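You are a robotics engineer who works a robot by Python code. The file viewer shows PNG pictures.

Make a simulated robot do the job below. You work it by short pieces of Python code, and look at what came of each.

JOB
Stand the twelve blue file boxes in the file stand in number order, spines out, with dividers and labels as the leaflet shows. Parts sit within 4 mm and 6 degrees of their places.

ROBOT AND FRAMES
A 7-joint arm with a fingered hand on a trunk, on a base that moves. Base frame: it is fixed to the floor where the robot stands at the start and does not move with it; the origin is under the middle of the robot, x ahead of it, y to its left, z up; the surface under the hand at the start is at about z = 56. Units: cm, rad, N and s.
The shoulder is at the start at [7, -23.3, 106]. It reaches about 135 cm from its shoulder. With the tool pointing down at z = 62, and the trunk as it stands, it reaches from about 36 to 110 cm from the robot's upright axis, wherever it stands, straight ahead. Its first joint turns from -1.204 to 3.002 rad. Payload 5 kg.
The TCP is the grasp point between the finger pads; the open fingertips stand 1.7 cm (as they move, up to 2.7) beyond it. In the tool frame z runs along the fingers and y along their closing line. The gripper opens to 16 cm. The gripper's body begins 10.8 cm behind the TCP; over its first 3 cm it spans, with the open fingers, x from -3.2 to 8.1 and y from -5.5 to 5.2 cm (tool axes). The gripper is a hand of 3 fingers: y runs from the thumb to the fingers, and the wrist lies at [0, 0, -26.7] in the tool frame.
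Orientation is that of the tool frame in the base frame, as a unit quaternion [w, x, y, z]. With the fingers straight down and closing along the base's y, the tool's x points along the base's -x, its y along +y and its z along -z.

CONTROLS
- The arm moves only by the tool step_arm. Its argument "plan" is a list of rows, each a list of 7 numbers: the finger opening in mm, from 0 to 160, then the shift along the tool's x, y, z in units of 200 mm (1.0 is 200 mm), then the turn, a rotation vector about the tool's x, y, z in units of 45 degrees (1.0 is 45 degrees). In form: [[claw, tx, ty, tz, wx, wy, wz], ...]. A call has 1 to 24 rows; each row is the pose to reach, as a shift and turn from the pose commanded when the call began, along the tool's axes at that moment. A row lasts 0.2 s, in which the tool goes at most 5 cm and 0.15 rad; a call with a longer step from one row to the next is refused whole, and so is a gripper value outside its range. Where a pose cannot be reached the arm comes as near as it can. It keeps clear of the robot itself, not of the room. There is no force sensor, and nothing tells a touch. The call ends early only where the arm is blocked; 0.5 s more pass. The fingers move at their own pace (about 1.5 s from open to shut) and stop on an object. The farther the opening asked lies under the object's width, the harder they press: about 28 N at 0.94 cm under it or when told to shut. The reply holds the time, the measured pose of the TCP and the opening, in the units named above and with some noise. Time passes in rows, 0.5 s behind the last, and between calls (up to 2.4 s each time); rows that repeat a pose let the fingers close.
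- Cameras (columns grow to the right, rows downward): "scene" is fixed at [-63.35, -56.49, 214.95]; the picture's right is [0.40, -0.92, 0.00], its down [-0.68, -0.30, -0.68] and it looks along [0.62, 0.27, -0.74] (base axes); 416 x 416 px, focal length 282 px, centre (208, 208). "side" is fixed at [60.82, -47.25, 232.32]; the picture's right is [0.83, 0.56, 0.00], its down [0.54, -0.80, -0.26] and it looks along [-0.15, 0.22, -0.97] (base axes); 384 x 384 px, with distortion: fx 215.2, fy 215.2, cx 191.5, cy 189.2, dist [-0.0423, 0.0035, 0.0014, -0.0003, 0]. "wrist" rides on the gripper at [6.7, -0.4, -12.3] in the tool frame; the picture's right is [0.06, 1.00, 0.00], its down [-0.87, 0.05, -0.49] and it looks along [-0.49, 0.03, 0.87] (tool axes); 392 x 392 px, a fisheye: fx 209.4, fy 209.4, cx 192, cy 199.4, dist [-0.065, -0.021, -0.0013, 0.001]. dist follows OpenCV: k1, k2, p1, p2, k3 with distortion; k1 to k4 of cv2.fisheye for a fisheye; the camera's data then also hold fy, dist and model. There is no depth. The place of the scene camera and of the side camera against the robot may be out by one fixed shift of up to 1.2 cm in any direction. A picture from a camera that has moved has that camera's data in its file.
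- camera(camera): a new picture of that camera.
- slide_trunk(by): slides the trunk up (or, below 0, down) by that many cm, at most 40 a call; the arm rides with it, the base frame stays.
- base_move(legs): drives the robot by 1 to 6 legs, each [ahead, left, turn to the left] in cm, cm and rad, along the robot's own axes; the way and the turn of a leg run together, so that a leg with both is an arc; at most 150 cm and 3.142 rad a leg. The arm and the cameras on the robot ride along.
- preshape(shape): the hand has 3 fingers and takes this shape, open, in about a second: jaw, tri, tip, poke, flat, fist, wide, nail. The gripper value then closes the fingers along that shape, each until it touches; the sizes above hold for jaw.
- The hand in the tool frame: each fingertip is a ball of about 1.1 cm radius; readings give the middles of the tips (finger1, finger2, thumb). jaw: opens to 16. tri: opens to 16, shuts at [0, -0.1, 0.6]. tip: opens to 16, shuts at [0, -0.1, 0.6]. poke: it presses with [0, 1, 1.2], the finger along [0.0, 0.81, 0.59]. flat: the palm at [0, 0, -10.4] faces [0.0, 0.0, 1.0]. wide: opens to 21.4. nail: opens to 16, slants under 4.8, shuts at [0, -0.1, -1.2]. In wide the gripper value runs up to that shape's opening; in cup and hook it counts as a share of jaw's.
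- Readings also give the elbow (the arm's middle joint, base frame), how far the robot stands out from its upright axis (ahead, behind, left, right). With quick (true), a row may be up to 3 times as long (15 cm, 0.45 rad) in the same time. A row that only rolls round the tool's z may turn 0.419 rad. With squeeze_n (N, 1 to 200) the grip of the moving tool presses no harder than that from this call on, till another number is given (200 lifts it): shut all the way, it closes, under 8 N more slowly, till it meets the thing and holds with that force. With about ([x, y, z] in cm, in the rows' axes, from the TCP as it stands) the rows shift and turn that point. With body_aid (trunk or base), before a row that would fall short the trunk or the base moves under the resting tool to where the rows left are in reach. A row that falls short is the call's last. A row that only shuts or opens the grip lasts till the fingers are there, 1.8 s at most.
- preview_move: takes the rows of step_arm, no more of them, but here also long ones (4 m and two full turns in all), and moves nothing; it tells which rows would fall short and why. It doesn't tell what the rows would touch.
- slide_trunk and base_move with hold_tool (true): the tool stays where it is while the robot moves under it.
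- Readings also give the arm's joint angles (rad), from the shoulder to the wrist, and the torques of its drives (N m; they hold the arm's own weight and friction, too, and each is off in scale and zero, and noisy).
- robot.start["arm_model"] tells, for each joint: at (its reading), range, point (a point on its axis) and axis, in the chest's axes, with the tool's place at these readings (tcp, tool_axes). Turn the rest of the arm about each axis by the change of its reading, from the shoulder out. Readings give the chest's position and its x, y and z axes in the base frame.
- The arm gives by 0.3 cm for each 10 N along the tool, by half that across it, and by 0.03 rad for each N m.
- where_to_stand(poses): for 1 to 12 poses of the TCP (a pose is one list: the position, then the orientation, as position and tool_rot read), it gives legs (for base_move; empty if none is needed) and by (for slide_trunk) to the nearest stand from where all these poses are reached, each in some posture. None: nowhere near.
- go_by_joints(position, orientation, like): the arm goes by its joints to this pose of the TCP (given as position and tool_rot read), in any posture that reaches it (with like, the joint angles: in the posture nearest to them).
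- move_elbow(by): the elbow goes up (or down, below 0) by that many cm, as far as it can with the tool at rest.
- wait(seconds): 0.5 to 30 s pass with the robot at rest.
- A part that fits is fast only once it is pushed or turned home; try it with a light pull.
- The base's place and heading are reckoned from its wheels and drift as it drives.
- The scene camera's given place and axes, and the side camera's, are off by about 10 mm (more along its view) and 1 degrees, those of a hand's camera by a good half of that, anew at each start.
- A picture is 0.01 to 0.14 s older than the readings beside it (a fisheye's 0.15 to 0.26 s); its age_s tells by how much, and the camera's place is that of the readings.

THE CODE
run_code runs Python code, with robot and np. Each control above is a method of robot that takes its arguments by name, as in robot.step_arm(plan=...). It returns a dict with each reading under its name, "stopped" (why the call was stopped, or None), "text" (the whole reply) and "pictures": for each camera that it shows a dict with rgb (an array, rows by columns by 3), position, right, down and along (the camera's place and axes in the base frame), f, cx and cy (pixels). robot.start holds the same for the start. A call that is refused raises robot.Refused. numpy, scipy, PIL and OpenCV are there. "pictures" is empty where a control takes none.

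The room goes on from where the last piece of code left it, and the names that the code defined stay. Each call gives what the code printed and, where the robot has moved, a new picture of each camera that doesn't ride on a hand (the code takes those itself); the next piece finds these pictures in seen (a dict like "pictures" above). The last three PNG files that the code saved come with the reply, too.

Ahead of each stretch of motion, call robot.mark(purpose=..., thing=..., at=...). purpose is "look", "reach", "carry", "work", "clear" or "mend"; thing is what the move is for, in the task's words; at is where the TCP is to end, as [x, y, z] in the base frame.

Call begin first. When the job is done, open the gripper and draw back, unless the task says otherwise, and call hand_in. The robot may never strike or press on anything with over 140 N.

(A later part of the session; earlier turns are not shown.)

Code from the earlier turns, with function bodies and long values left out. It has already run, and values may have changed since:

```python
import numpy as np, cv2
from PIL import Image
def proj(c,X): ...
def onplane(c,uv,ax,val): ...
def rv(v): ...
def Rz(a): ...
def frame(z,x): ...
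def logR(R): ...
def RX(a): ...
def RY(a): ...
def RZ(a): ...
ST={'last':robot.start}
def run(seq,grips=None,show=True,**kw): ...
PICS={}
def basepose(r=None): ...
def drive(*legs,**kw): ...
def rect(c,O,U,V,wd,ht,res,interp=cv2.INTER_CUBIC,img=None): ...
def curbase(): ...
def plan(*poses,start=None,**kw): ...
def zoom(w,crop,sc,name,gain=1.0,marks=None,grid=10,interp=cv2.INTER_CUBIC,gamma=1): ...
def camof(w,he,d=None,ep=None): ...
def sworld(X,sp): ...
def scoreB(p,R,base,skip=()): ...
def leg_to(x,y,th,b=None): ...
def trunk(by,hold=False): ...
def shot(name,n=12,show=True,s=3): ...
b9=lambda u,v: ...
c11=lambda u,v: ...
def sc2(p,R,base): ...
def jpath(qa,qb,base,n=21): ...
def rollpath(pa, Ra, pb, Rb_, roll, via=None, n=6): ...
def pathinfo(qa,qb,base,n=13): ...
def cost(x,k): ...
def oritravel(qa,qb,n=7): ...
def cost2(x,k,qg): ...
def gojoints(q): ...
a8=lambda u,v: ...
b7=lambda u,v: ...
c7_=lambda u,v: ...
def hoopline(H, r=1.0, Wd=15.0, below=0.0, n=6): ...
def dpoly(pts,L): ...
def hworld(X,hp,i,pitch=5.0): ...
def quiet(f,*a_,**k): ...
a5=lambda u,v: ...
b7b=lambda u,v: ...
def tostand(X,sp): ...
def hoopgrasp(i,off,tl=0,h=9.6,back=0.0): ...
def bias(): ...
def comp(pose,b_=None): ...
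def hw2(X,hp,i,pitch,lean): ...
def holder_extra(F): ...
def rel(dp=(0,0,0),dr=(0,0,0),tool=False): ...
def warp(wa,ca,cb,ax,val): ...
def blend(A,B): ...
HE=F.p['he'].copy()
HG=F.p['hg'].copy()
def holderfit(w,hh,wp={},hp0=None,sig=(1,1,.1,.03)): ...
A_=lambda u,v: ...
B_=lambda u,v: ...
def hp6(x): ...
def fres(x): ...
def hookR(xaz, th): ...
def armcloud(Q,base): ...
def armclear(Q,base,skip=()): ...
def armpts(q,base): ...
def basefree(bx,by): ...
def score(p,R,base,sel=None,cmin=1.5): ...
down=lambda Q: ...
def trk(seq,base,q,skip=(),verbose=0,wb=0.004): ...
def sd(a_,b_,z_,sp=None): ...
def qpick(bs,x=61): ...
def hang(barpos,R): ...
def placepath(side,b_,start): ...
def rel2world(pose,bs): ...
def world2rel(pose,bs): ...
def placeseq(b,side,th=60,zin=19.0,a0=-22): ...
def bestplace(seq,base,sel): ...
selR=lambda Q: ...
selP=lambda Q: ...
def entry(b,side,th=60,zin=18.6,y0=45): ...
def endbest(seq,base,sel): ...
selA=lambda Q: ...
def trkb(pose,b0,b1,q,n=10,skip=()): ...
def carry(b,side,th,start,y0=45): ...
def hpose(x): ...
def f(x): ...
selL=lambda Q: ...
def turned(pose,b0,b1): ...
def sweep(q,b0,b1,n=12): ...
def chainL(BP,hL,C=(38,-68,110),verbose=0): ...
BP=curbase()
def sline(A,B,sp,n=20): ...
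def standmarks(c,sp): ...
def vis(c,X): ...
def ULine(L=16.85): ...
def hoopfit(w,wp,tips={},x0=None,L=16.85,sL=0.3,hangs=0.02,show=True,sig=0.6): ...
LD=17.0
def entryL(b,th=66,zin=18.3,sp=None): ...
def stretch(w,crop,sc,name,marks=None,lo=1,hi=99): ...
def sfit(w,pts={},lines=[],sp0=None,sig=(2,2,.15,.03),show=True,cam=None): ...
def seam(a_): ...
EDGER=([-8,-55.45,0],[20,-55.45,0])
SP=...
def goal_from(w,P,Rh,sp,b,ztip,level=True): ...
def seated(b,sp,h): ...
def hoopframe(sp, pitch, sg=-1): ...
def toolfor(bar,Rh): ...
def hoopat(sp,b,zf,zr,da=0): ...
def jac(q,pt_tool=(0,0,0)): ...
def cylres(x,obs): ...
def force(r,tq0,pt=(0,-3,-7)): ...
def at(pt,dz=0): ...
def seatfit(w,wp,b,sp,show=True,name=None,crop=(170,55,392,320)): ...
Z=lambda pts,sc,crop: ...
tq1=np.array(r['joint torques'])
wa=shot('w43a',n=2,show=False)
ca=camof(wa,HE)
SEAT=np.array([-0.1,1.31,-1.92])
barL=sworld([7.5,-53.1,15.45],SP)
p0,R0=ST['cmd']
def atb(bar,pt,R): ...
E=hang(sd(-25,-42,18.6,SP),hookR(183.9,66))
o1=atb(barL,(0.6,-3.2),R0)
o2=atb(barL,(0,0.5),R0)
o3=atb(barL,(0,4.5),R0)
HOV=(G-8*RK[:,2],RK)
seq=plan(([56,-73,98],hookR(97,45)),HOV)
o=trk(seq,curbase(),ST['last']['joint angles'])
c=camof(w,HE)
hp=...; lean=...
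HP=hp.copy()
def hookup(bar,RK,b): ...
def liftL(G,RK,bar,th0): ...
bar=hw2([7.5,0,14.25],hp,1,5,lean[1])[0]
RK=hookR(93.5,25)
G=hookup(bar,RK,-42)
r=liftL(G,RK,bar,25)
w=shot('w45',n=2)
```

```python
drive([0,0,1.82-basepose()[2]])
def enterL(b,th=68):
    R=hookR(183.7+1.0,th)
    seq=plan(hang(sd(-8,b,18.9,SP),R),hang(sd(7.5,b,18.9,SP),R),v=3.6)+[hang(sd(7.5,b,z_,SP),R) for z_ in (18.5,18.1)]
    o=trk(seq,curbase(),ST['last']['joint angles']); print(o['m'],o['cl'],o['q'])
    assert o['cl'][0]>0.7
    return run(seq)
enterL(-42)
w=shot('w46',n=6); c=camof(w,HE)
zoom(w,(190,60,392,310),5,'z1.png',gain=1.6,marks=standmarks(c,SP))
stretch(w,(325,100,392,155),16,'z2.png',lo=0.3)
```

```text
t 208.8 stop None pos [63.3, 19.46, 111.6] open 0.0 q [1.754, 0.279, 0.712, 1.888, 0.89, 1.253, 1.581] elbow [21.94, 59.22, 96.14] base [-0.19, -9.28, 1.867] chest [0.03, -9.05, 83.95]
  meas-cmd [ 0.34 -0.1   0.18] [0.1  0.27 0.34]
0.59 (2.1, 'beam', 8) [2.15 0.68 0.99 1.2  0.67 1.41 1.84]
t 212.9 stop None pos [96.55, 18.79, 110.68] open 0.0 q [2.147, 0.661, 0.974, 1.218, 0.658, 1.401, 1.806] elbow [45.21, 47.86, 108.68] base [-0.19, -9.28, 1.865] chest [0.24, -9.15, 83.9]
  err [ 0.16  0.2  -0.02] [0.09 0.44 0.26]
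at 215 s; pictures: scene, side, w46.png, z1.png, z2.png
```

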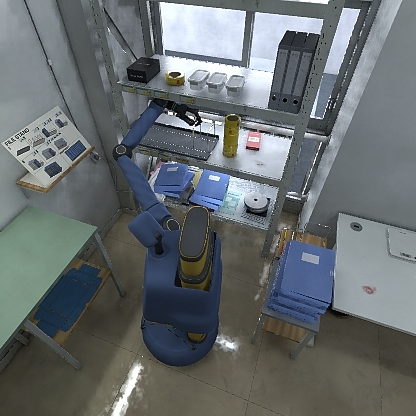

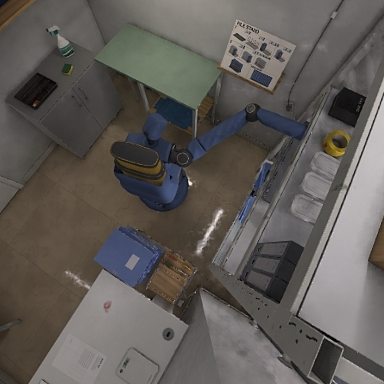

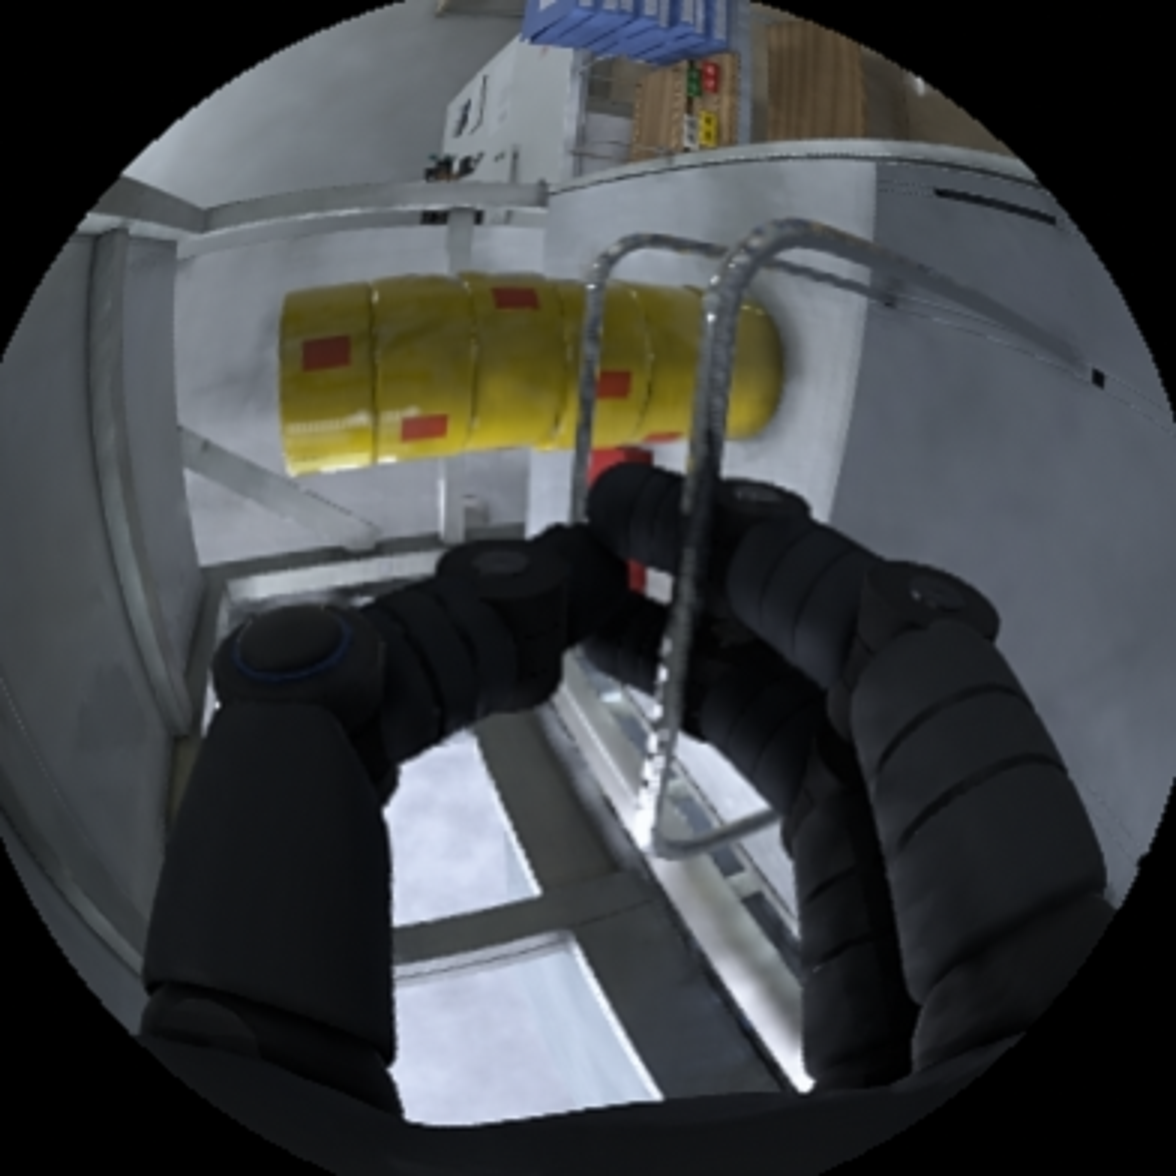

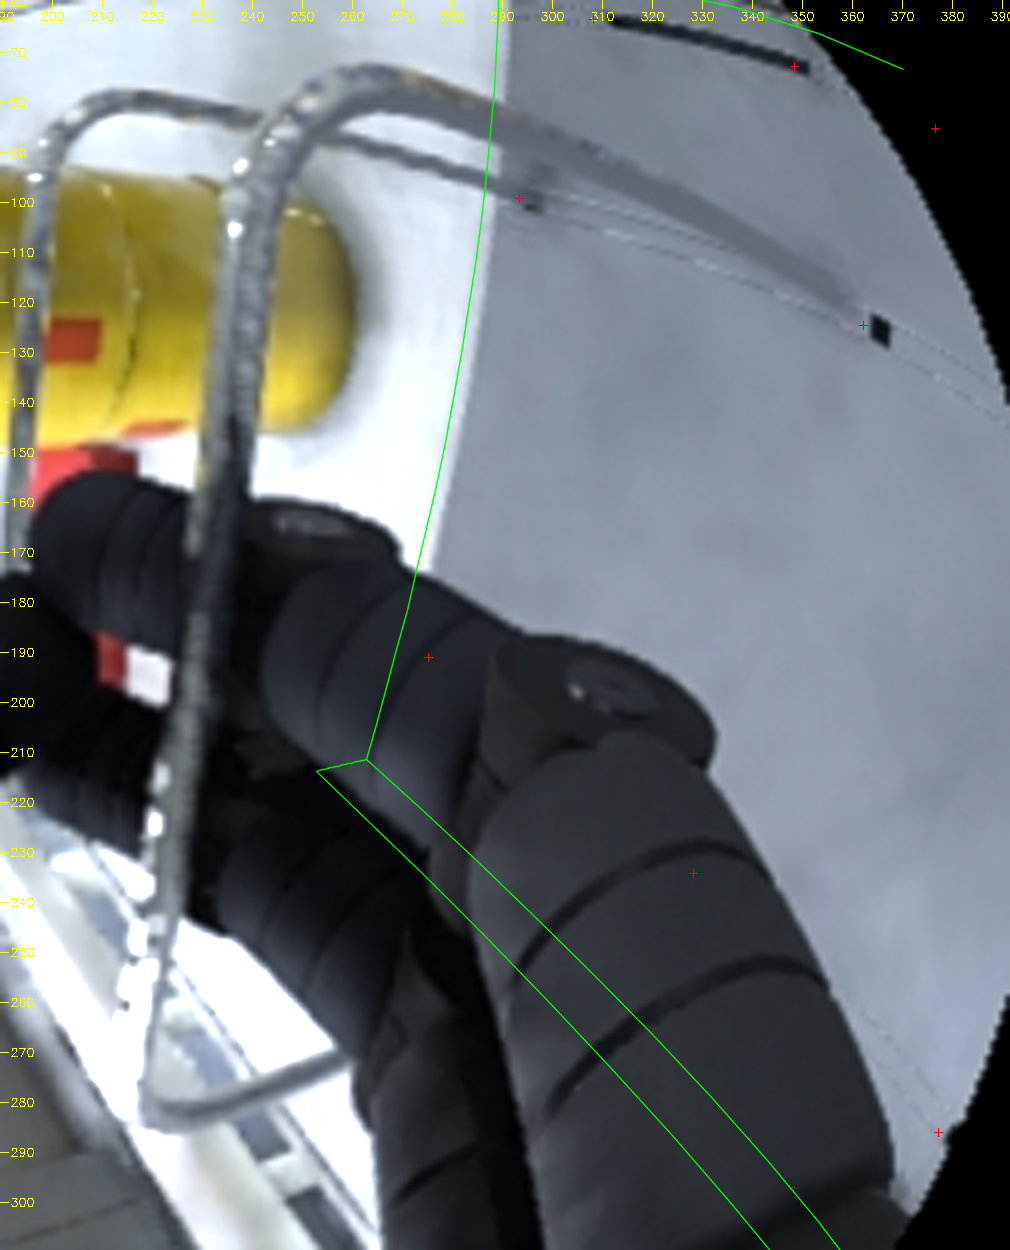

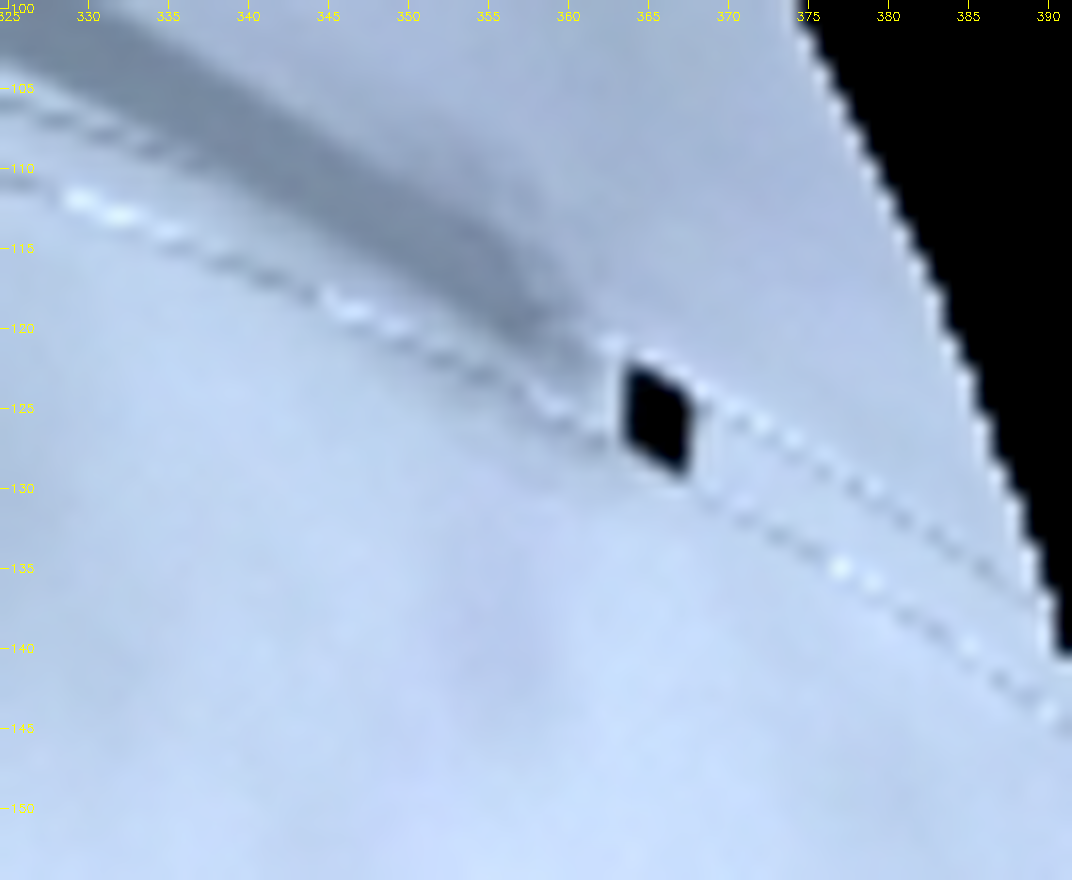

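```python
w=PICS['w46']
SP=sfit(w,{'hF3':(365.6,125.6),'sL3':(351.3,73.3),'sR3':(311.5,63.5)},[(seam(-.35),[(363,121),(372,126),(379,130)]),(seam(.35),[(329,112),(346,119),(359,125),(377,135),(390,144)]),
   (EDGER,[(291.3,70),(290,95),(285.5,130),(281.3,155),(276.8,172)]),(seam(14.65),[(365,266),(375,277)])],sp0=SP,sig=(1,1,.1,.01))
wp=np.array([(280,81.5),(300,89),(320,98.3),(330,103.2),(340,108.8),(350,114.5),(356,118.3),(264,76.8),(253,80),(245,87),(240.3,98),(238.6,115),(236.3,135),(234,152),(227,205),(224,228),(221,247),(218.8,262),(218,276),(220,282),(226,282.5),(236,279.5),(246,276),(256,272.3)])
P,Rh,Lf=hoopfit(w,wp,L=17,sL=0.01,hangs=0.003)
print(' tips in stand',tostand([P+Rh@[7.5,0,-17],P+Rh@[-7.5,0,-17]],SP),'bar',tostand(P,SP))
c=camof(w,HE); zoom(w,(190,60,392,300),5,'z1.png',gain=1.6,marks=[(proj(c,ULine(Lf)@Rh.T+P),(0,255,0),1)]+standmarks(c,SP))
```

```text
sp [85.708, 62.995, 92.055, 0.07] dx [-0.259, 0.738, -0.045, 0.006] sd [0.064, 0.062, 0.068, 0.004] res [ 1.4  0.5  0.8  0.  -0.5 -0.   0.5  0.2  0.4  0.3 -0.   0.1  0.  -0.3  0.2 -0.6 -1.  -1.9 -0.7 -1.3 -0.7]
seat [ 0.26  1.56 -1.73] L 17.00 rot(deg, about x,y,z) [ 0.04 -0.39  2.24] rms 0.80 tips [ 88.57  19.98  92.99 103.46  21.83  92.89] sd [0.04 0.07 0.05 0.04 0.06 0.03]
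 tips in stand [[ -0.16 -43.11   0.94]
 [ 14.82 -42.3    0.84]] bar [[  7.44 -42.69  17.89]]
at 215 s; pictures: z1.png
```

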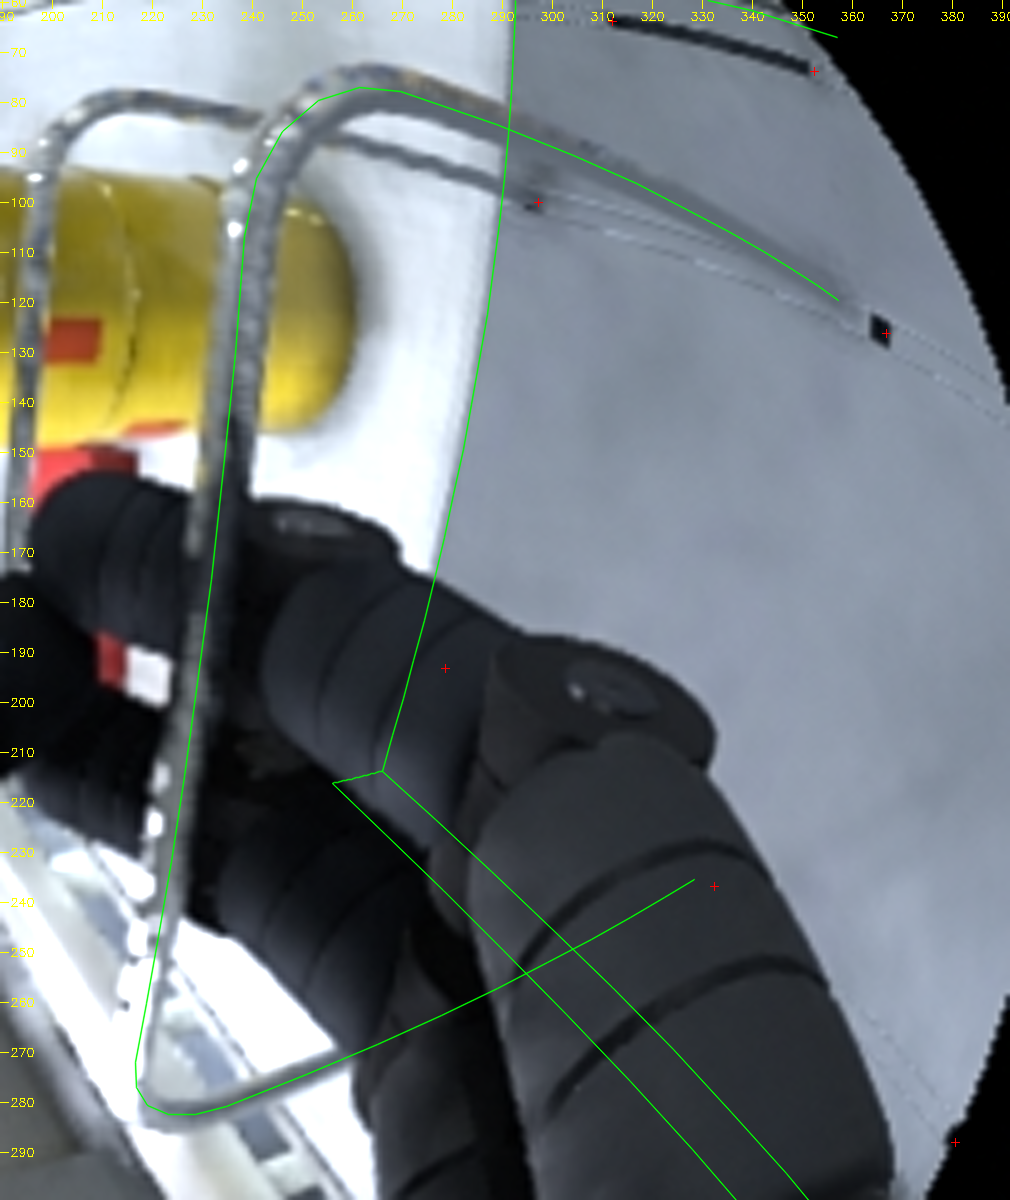

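```python
P2_,Rh2,_=hoopfit(w,wp,{1:(360,121.8)},L=17,sL=0.01,hangs=0.01)
print(' tips in stand',tostand([P2_+Rh2@[7.5,0,-17],P2_+Rh2@[-7.5,0,-17]],SP),'bar',tostand(P2_,SP))
def tipgoal(w,P,Rh,sp,b,ztip,pitch=0.0):
    """command that brings the fitted tips over hole pair b; pitch>0: rear tip lower"""
    p,R=w['tp']; ad=RZ(sp[3])[:,0]; sg=np.sign(Rh[:,0]@ad); xd=sg*(ad*np.cos(np.radians(pitch))-np.array([0,0,np.sin(np.radians(pitch))]))
    Q=rv(np.cross(Rh[:,0],xd)); T=P+Rh@[0,0,-LD]; Tn=sworld([7.5,b,ztip],sp)
    pc,Rc=w['cmd']; return Tn+Q@(p-T)+(pc-p),Q@Rc
g=tipgoal(w,P2_,Rh2,SP,-42.05,0.4); print(g[0]-ST['cmd'][0],np.degrees(logR(g[1]@ST['cmd'][1].T)))
p0,R0=ST['cmd']
r=run([(p0+(g[0]-p0)*0.5,rv(logR(g[1]@R0.T)*.5)@R0),(g[0]+[0,0,0.1],g[1]),g])
def check(name,w0,P,Rh,crop=(335,105,392,150),n=6):
    w=shot(name,n=n,show=False); c=camof(w,HE); Q=w['tp'][1]@w0['tp'][1].T
    Pp=w['tp'][0]+Q@(P-w0['tp'][0]); Rp=Q@Rh; T=np.array([Pp+Rp@[7.5,0,-LD],Pp+Rp@[-7.5,0,-LD]]); print('tips',tostand(T,SP))
    stretch(w,crop,18,'z1.png',lo=0.3,marks=standmarks(c,SP)+[(proj(c,T[0]+Rp@[0,0,.28]),(255,255,0))])
    zoom(w,(190,60,392,300),4,'z2.png',gain=1.6,marks=[(proj(c,ULine(LD)@Rp.T+Pp),(0,255,0),1)])
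    return w,Pp,Rp
w,Pp,Rp=check('w47',PICS['w46'],P2_,Rh2)
```

```text
seat [ 0.28  1.57 -1.66] L 17.00 rot(deg, about x,y,z) [-1.01 -0.12  2.34] rms 0.89 tips [ 88.6   20.22  92.93 103.48  22.11  92.9 ] sd [0.04 0.08 0.05 0.04 0.1  0.03]
 tips in stand [[ -0.11 -42.87   0.87]
 [ 14.86 -42.04   0.85]] bar [[  7.42 -42.75  17.86]]
[-0.07  0.38 -0.46] [ 0.01 -0.1  -3.19]
t 217.4 stop None pos [96.55, 19.2, 110.37] open 0.0 q [2.171, 0.672, 0.998, 1.185, 0.627, 1.475, 1.836] elbow [45.91, 47.09, 109.98] base [-0.19, -9.28, 1.865] chest [0.24, -9.15, 83.9]
  err [0.23 0.22 0.13] [-0.08 -0.02  0.36]
tips [[  0.12 -42.07   0.47]
 [ 15.12 -42.02   0.58]]
at 218 s; pictures: scene, side, z1.png, z2.png
```

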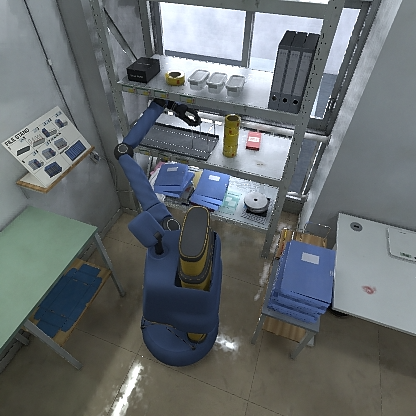

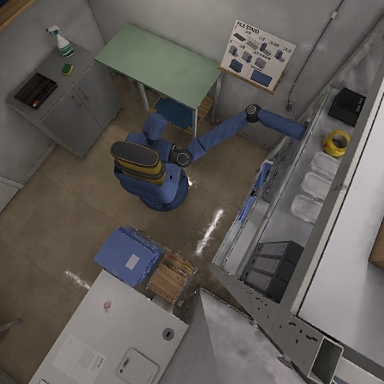

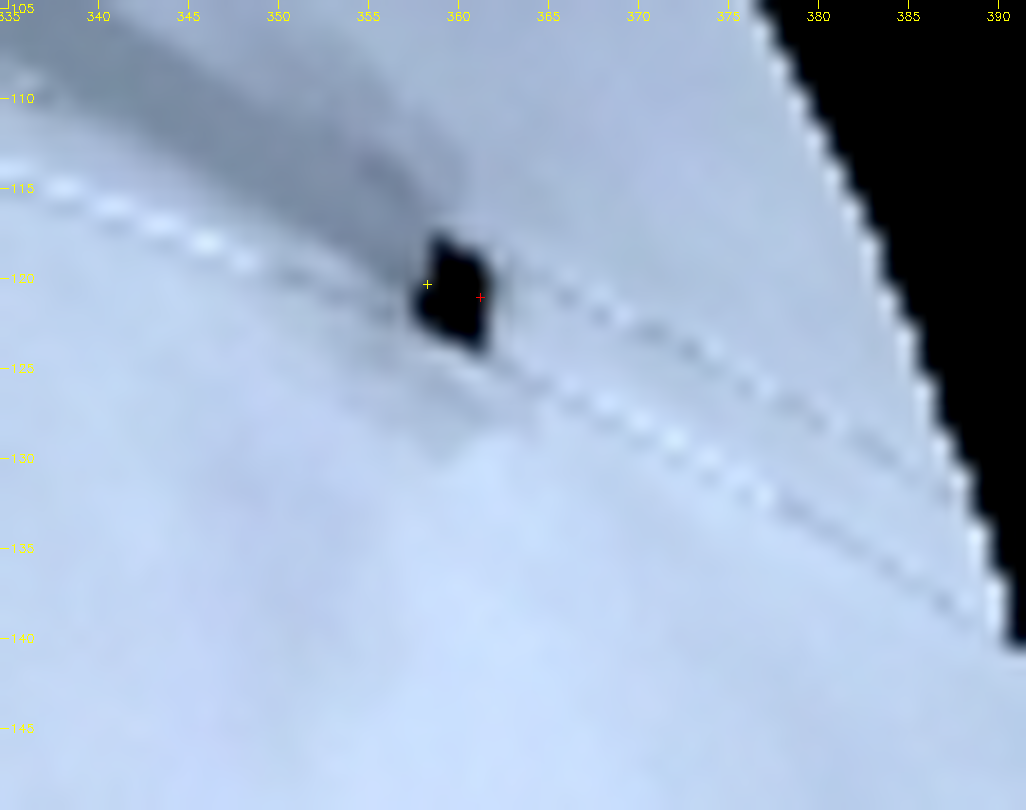

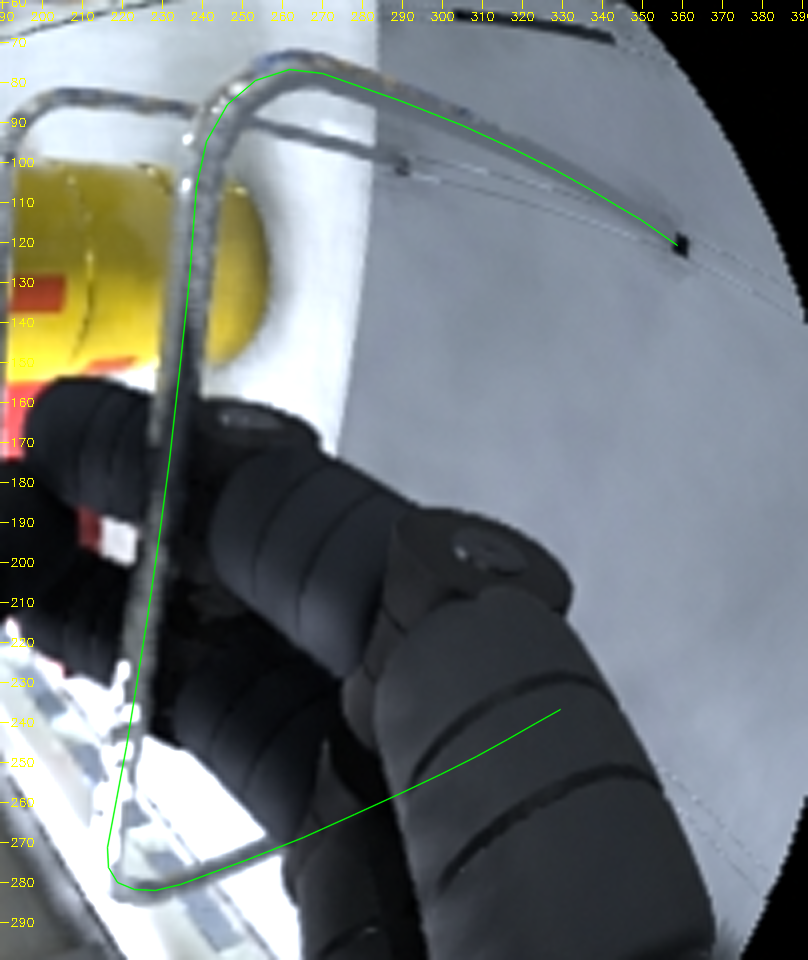

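```python
def lower(da=0,dbf=0,dbr=0,steps=(0.25,0.5,0.8,1.2,1.7,2.2,2.6),piv=None):
    p0,R0=ST['cmd']; Q=Rz((dbr-dbf)/15); d=RZ(SP[3])@[da,(dbf+dbr)/2,0]; c0=p0+R0@SEAT
    return run([(c0+Q@(p0-c0)+d-[0,0,z_],Q@R0) for z_ in steps])
def seatview(name,b,n=4):
    w=shot(name,n=n,show=False); c=camof(w,HE)
    zoom(w,(170,55,392,320),4,'z2.png',gain=1.6,marks=[(proj(c,seated(b,SP,15.5)),(0,255,0),1),(proj(c,seated(b,SP,17)),(255,0,255),1)]); return w
lower(0.1,0.15,0.0)
w=seatview('w48',-42); stretch(w,(335,105,392,150),14,'z1.png',lo=0.3)
```

```text
t 219.5 stop None pos [96.46, 19.23, 107.85] open 0.0 q [2.138, 0.674, 1.035, 1.22, 0.614, 1.456, 1.847] elbow [46.13, 47.7, 108.06] base [-0.19, -9.28, 1.865] chest [0.24, -9.14, 83.9]
  err [0.07 0.17 0.21] [-0.15  0.24  0.49]
at 220 s; pictures: scene, side, z2.png, z1.png
```

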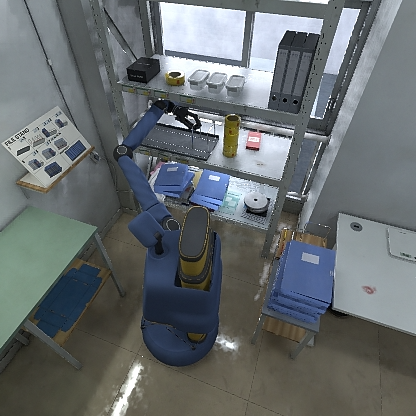

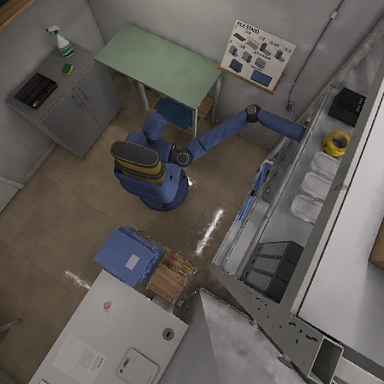

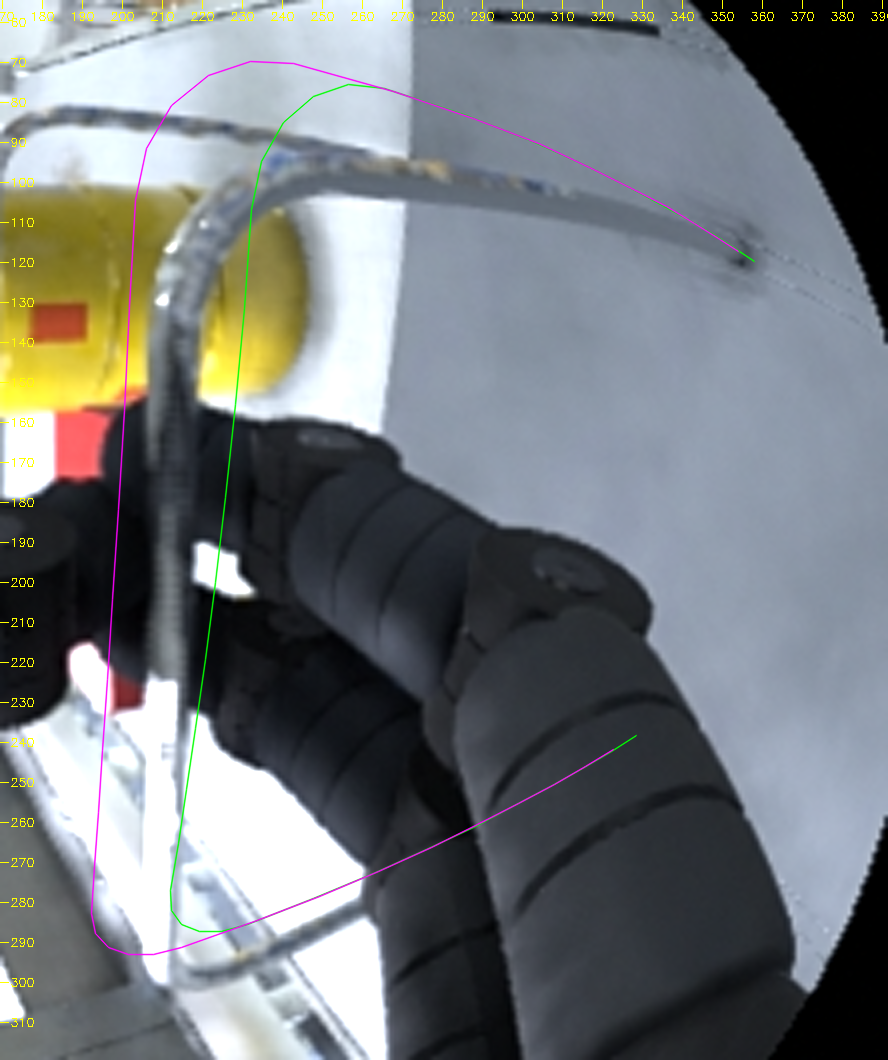

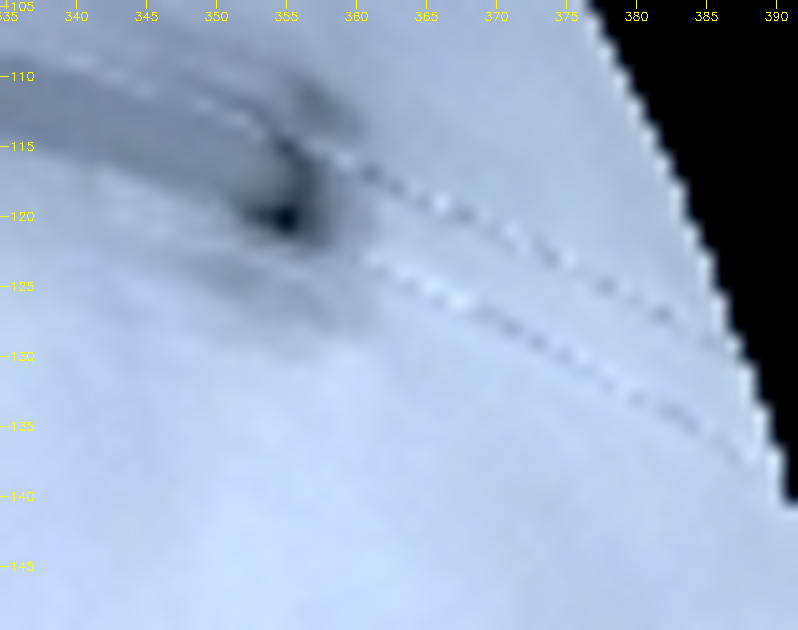

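```python
w=PICS['w48']
wp=np.vstack([Z([(620,212),(540,190),(450,175),(360,170),(290,175),(235,205),(195,255),(176,320),(172,420),(170,560),(163,700),(160,820),(158,930),(172,968),(205,977),(250,960),(310,932),(355,911)],4,(170,55)),[(338,112.2),(344,113.7),(350,115.7)]])
P,Rh,Lf=hoopfit(w,wp,L=17,sL=0.01,hangs=0.1)
print(' tips in stand',tostand([P+Rh@[7.5,0,-Lf],P+Rh@[-7.5,0,-Lf]],SP),'bar',tostand(P,SP))
x=seatfit(w,wp,-42.15,SP,name='z1.png')
```

```text
seat [-1.26  0.66 -2.86] L 17.00 rot(deg, about x,y,z) [-1.38 -5.48  0.09] rms 1.01 tips [ 88.51  22.29  92.1  103.44  22.69  90.67] sd [0.05 0.29 0.05 0.05 0.24 0.04]
 tips in stand [[ -0.06 -40.81   0.04]
 [ 14.86 -41.45  -1.39]] bar [[  9.   -41.61  16.24]]
height 16.27+-0.03 lean(+left) 1.7+-0.3 deg pitch 5.3 da 0.01 db 0.03 yaw -1.0 rms 1.31
at 220 s; pictures: z1.png
```

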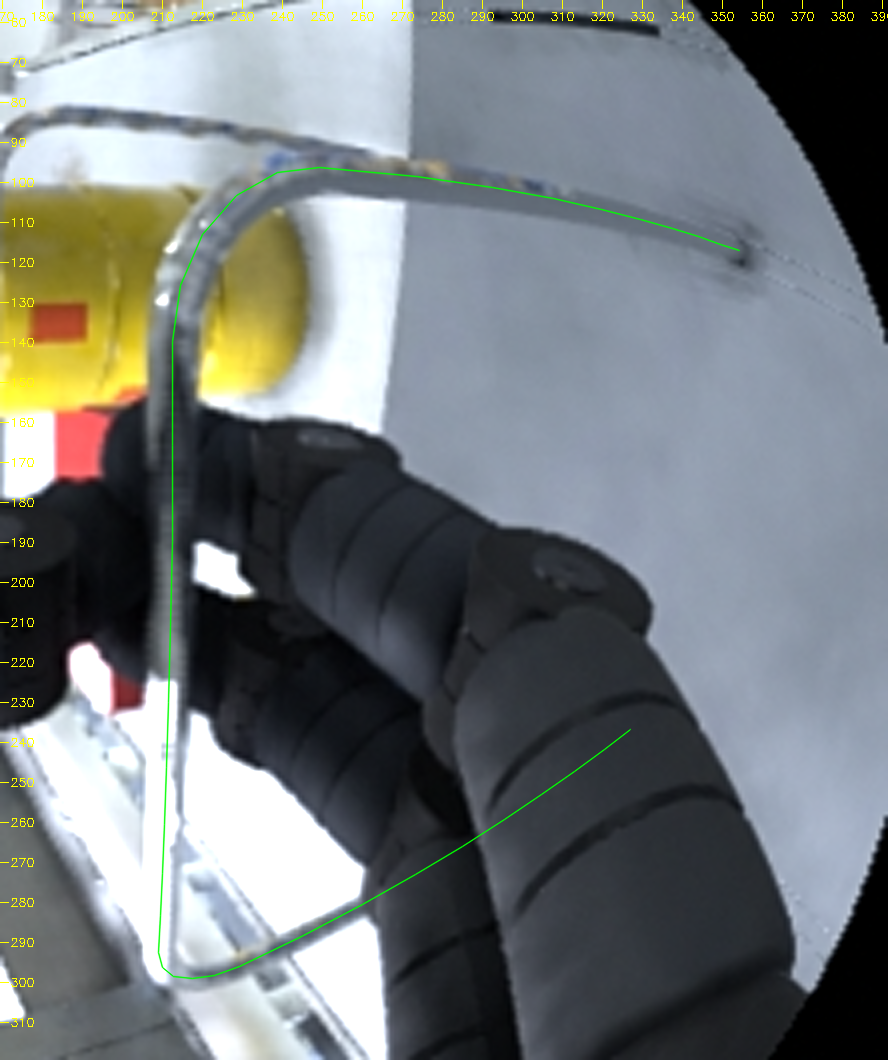

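```python
w6=PICS['w46']; RREL=w6['tp'][1].T@Rh2; SEAT=w6['tp'][1].T@(P2_-w6['tp'][0]); print(SEAT)
def hoopat2(sp,bf,br,zf,zr,da=0,lean=0):
    pitch=np.arcsin((zf-zr)/15); Rt=RZ(sp[3]+(br-bf)/15)@RX(-np.radians(lean))@RY(pitch)@frame([0,0,1],[-1 if RSIDE=='L' else 1,0,0])
    return toolfor(sworld([7.5+da,(bf+br)/2,(zf+zr)/2],sp)+Rt@[0,0,17],Rt)
RSIDE='L'
e=PICS['w48']['tp'][0]-ST['cmd'][0]; b_=-42.15
W=[hoopat2(SP,b_-.1,b_,-0.55,-1.95,0,1.7),hoopat2(SP,b_-.1,b_,-0.05,-1.45,0.05,1.5),hoopat2(SP,b_+.05,b_,0.3,-1.05,0.15,0.8),hoopat2(SP,b_+.15,b_,0.1,-1.0,0.15,0.3),hoopat2(SP,b_+.15,b_,-0.3,-1.0,0.12),hoopat2(SP,b_+.1,b_,-0.8,-1.1,0.05),hoopat2(SP,b_,b_,-1.3,-1.4),hoopat2(SP,b_,b_,-1.9,-1.9)]
print([ (g[0]-e-ST['cmd'][0]).round(2).tolist() for g in W])
robot.mark(purpose='mend',thing='divider',at=[float(x) for x in W[-1][0]])
r=run([(g[0]-e,g[1]) for g in W])
w=seatview('w49',b_); stretch(w,(335,105,392,150),14,'z1.png',lo=0.3)
```

```text
[ 0.28  1.57 -1.66]
[[1.71, 0.79, 0.77], [1.77, 0.73, 1.27], [1.8, 0.57, 1.62], [1.5, 0.43, 1.56], [1.0, 0.31, 1.38], [0.46, 0.25, 1.1], [0.19, 0.19, 0.71], [0.07, 0.18, 0.16]]
t 221.5 stop None pos [96.74, 19.33, 107.96] open 0.0 q [2.131, 0.682, 1.018, 1.204, 0.679, 1.454, 1.885] elbow [46.4, 47.29, 107.9] base [-0.19, -9.28, 1.865] chest [0.19, -9.08, 83.9]
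  err [0.28 0.09 0.16] [-0.07  0.21  0.07]
at 222 s; pictures: scene, side, z2.png, z1.png
```

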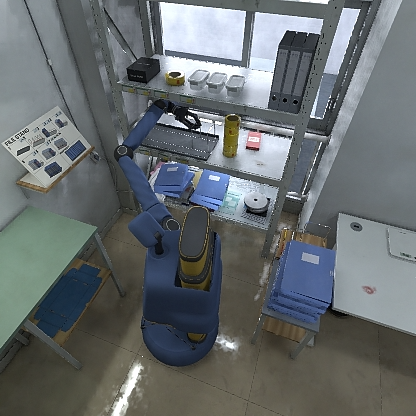

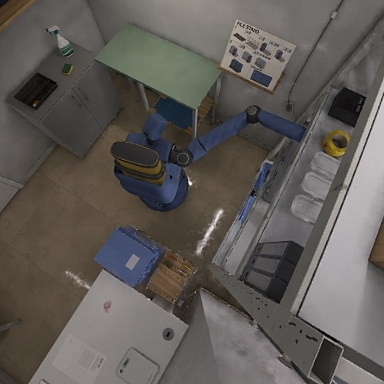

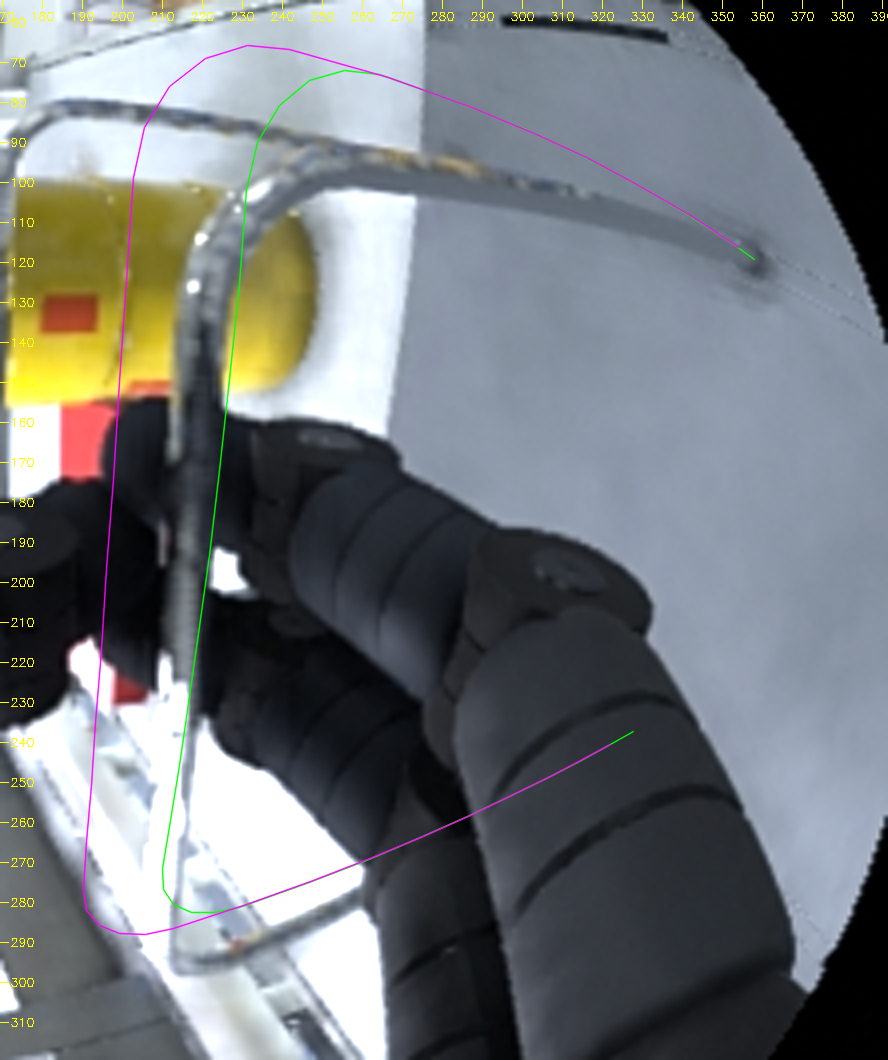

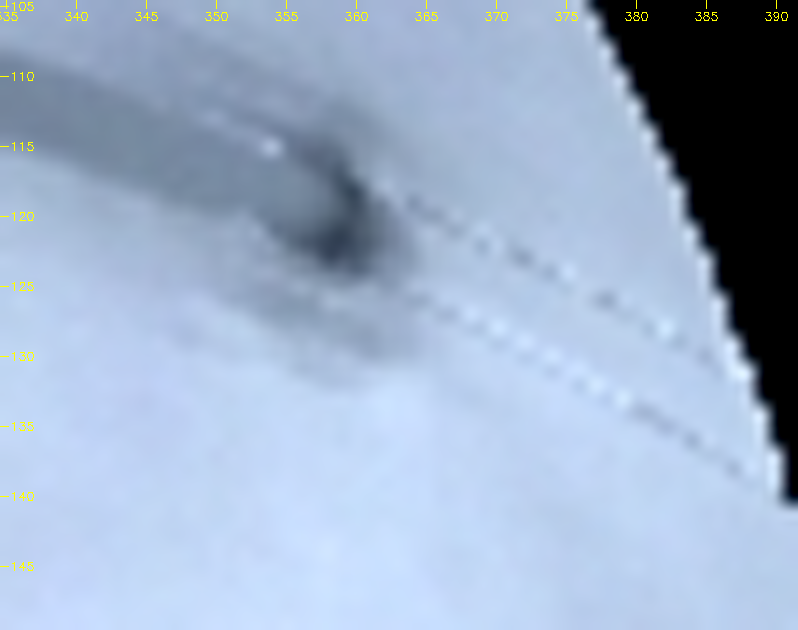

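```python
def darkblob(w,uv,r=5):
    im=w['rgb'].mean(2); u,v=int(round(uv[0])),int(round(uv[1])); sub=im[v-r:v+r+1,u-r:u+r+1]; bg=np.percentile(sub,70); m=np.clip((bg-sub)/(bg-sub.min())-0.25,0,1)
    yy,xx=np.mgrid[-r:r+1,-r:r+1]; return np.array([u+(m*xx).sum()/m.sum(),v+(m*yy).sum()/m.sum()])
for n,uv in [('w46',(365.6,125.6)),('w47',(359.8,120.8))]:
    c=camof(PICS[n],HE); u=darkblob(PICS[n],uv); print(n,u,tostand(onplane(c,[u],2,SP[2]),SP))
for n,uv in [('w48',(353.0,116.8)),('w49',(356.5,118.6))]:
    c=camof(PICS[n],HE); print(n,'tip',tostand(onplane(c,[uv],2,SP[2]+.28),SP))
ims=[]
for n in ('w46','w47','w48','w49'):
    c=camof(PICS[n],HE); O=sworld([-8.5,-54,0],SP); im=rect(dict(c,rgb=PICS[n]['rgb']),O,RZ(SP[3])[:,1],RZ(SP[3])[:,0],15,11,36)
    im=np.clip((im-20)*2.4,0,255).astype(np.uint8).copy()
    for a_,b_ in [(0,-42),(-6.4,-44.45),(-6.4,-51.55)]: cv2.drawMarker(im,(int((b_+54)*36),int((a_+8.5)*36)),(255,0,0),cv2.MARKER_CROSS,9,1)
    ims.append(im)
Image.fromarray(np.vstack([np.hstack(ims[:2]),np.hstack(ims[2:])])).save('z1.png')
```

```text
w46 [365.59 125.69] [[  0.02 -42.09   0.  ]]
w47 [359.76 120.94] [[  0.07 -42.11   0.  ]]
w48 tip [[  0.02 -42.04   0.28]]
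w49 tip [[  0.16 -41.68   0.28]]
at 222 s; pictures: z1.png
```

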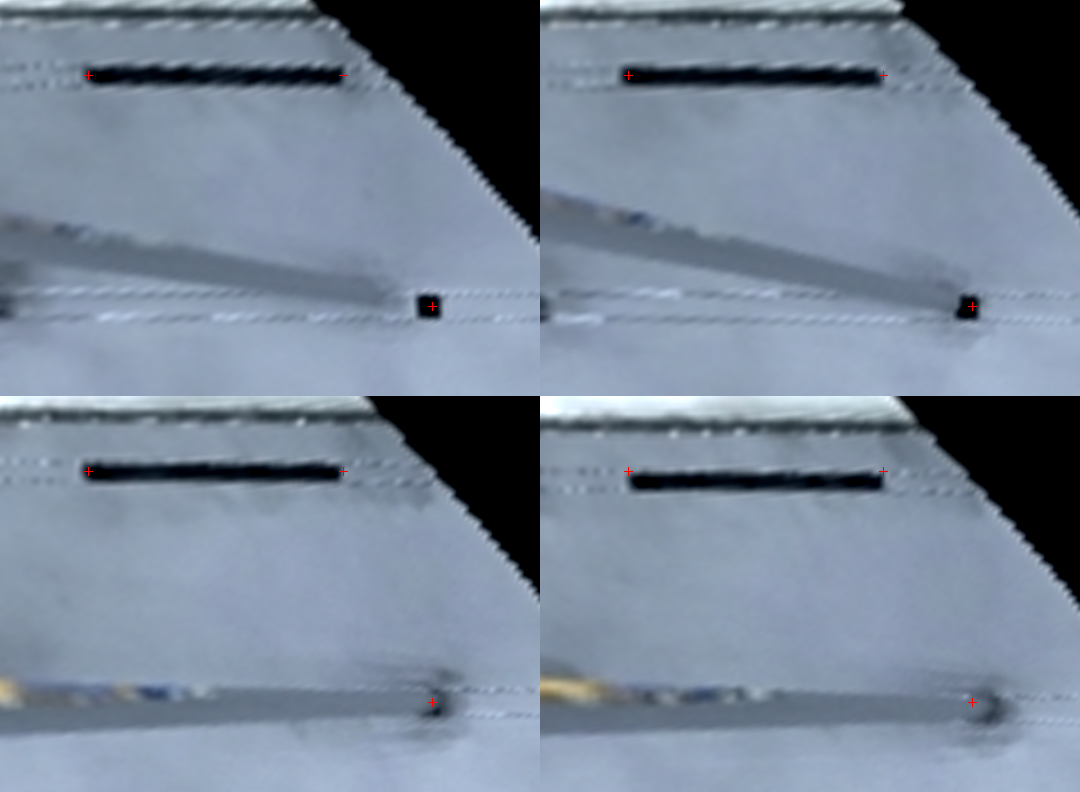

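```python
def rview(w,b,name='z1.png',a0=0,sp=None,half=4,res=60,extra=None):
    sp=SP if sp is None else sp; c=camof(w,HE); A=RZ(sp[3]); O=sworld([a0-half,b-half*1.6,0],sp)
    im=rect(dict(c,rgb=w['rgb']),O,A[:,1],A[:,0],half*2.6,half*2,res); m=im.mean(2)>15; lo,hi=np.percentile(im[m],[0.2,99.5])
    im=np.clip((im-lo)/(hi-lo)*255,0,255).astype(np.uint8).copy(); f=lambda a_,b_:(int((b_-b+half*1.6)*res),int((a_-a0+half)*res))
    for k in range(-6,5):
        X=f(0,b+k)[0]; cv2.line(im,(X,0),(X,12),(255,255,0),1); cv2.putText(im,str(k),(X-6,26),0,0.45,(255,255,0),1)
    for k in range(-3,4):
        Y=f(a0+k,0)[1]; cv2.line(im,(0,Y),(12,Y),(255,255,0),1); cv2.putText(im,str(k),(14,Y+4),0,0.45,(255,255,0),1)
    cv2.drawMarker(im,f(a0,b),(255,0,0),cv2.MARKER_CROSS,9,1)
    for X in (extra or []):
        q=tostand(onplane(c,proj(c,X),2,sp[2]),sp)[0]; cv2.circle(im,f(q[0],q[1]),int(.28*res),(0,255,0),1)
    im=cv2.resize(im,None,fx=1.6,fy=1.6,interpolation=cv2.INTER_LINEAR); Image.fromarray(im).save(name)
b_=-42.1; e=np.array([0.2,0.13,0.18])
W=[hoopat2(SP,-41.7,b_,-0.6,-2.0,0,1.7),hoopat2(SP,-41.7,b_,-0.05,-1.45,0.05,1.5),hoopat2(SP,-41.85,b_,0.35,-1.0,0.1,0.8),hoopat2(SP,-42.07,b_,0.45,-0.8,0.1,0.2),hoopat2(SP,-42.07,b_,0.3,-0.8,0.1,0.0)]
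r=run([(g[0]-e,g[1]) for g in W])
w=shot('w50',n=4,show=False); c=camof(w,HE); Pp=w['tp'][0]+w['tp'][1]@SEAT; Rp=w['tp'][1]@RREL
T=np.array([Pp+Rp@[7.5,0,-LD+.28],Pp+Rp@[-7.5,0,-LD+.28]]); print(tostand(T,SP))
rview(w,-42,extra=[T[0]])
zoom(w,(190,60,392,300),4,'z2.png',gain=1.6,marks=[(proj(c,ULine(LD)@Rp.T+Pp),(0,255,0),1)])
```

```text
t 222.8 stop None pos [97.9, 19.65, 109.6] open 0.0 q [2.192, 0.712, 1.005, 1.115, 0.679, 1.532, 1.831] elbow [48.13, 45.7, 108.89] base [-0.19, -9.28, 1.865] chest [0.2, -9.09, 83.9]
  err [0.21 0.25 0.18] [-0.15  0.36  0.26]
[[  0.11 -42.08   0.62]
 [ 15.06 -42.04  -0.56]]
at 223 s; pictures: scene, side, z1.png, z2.png
```

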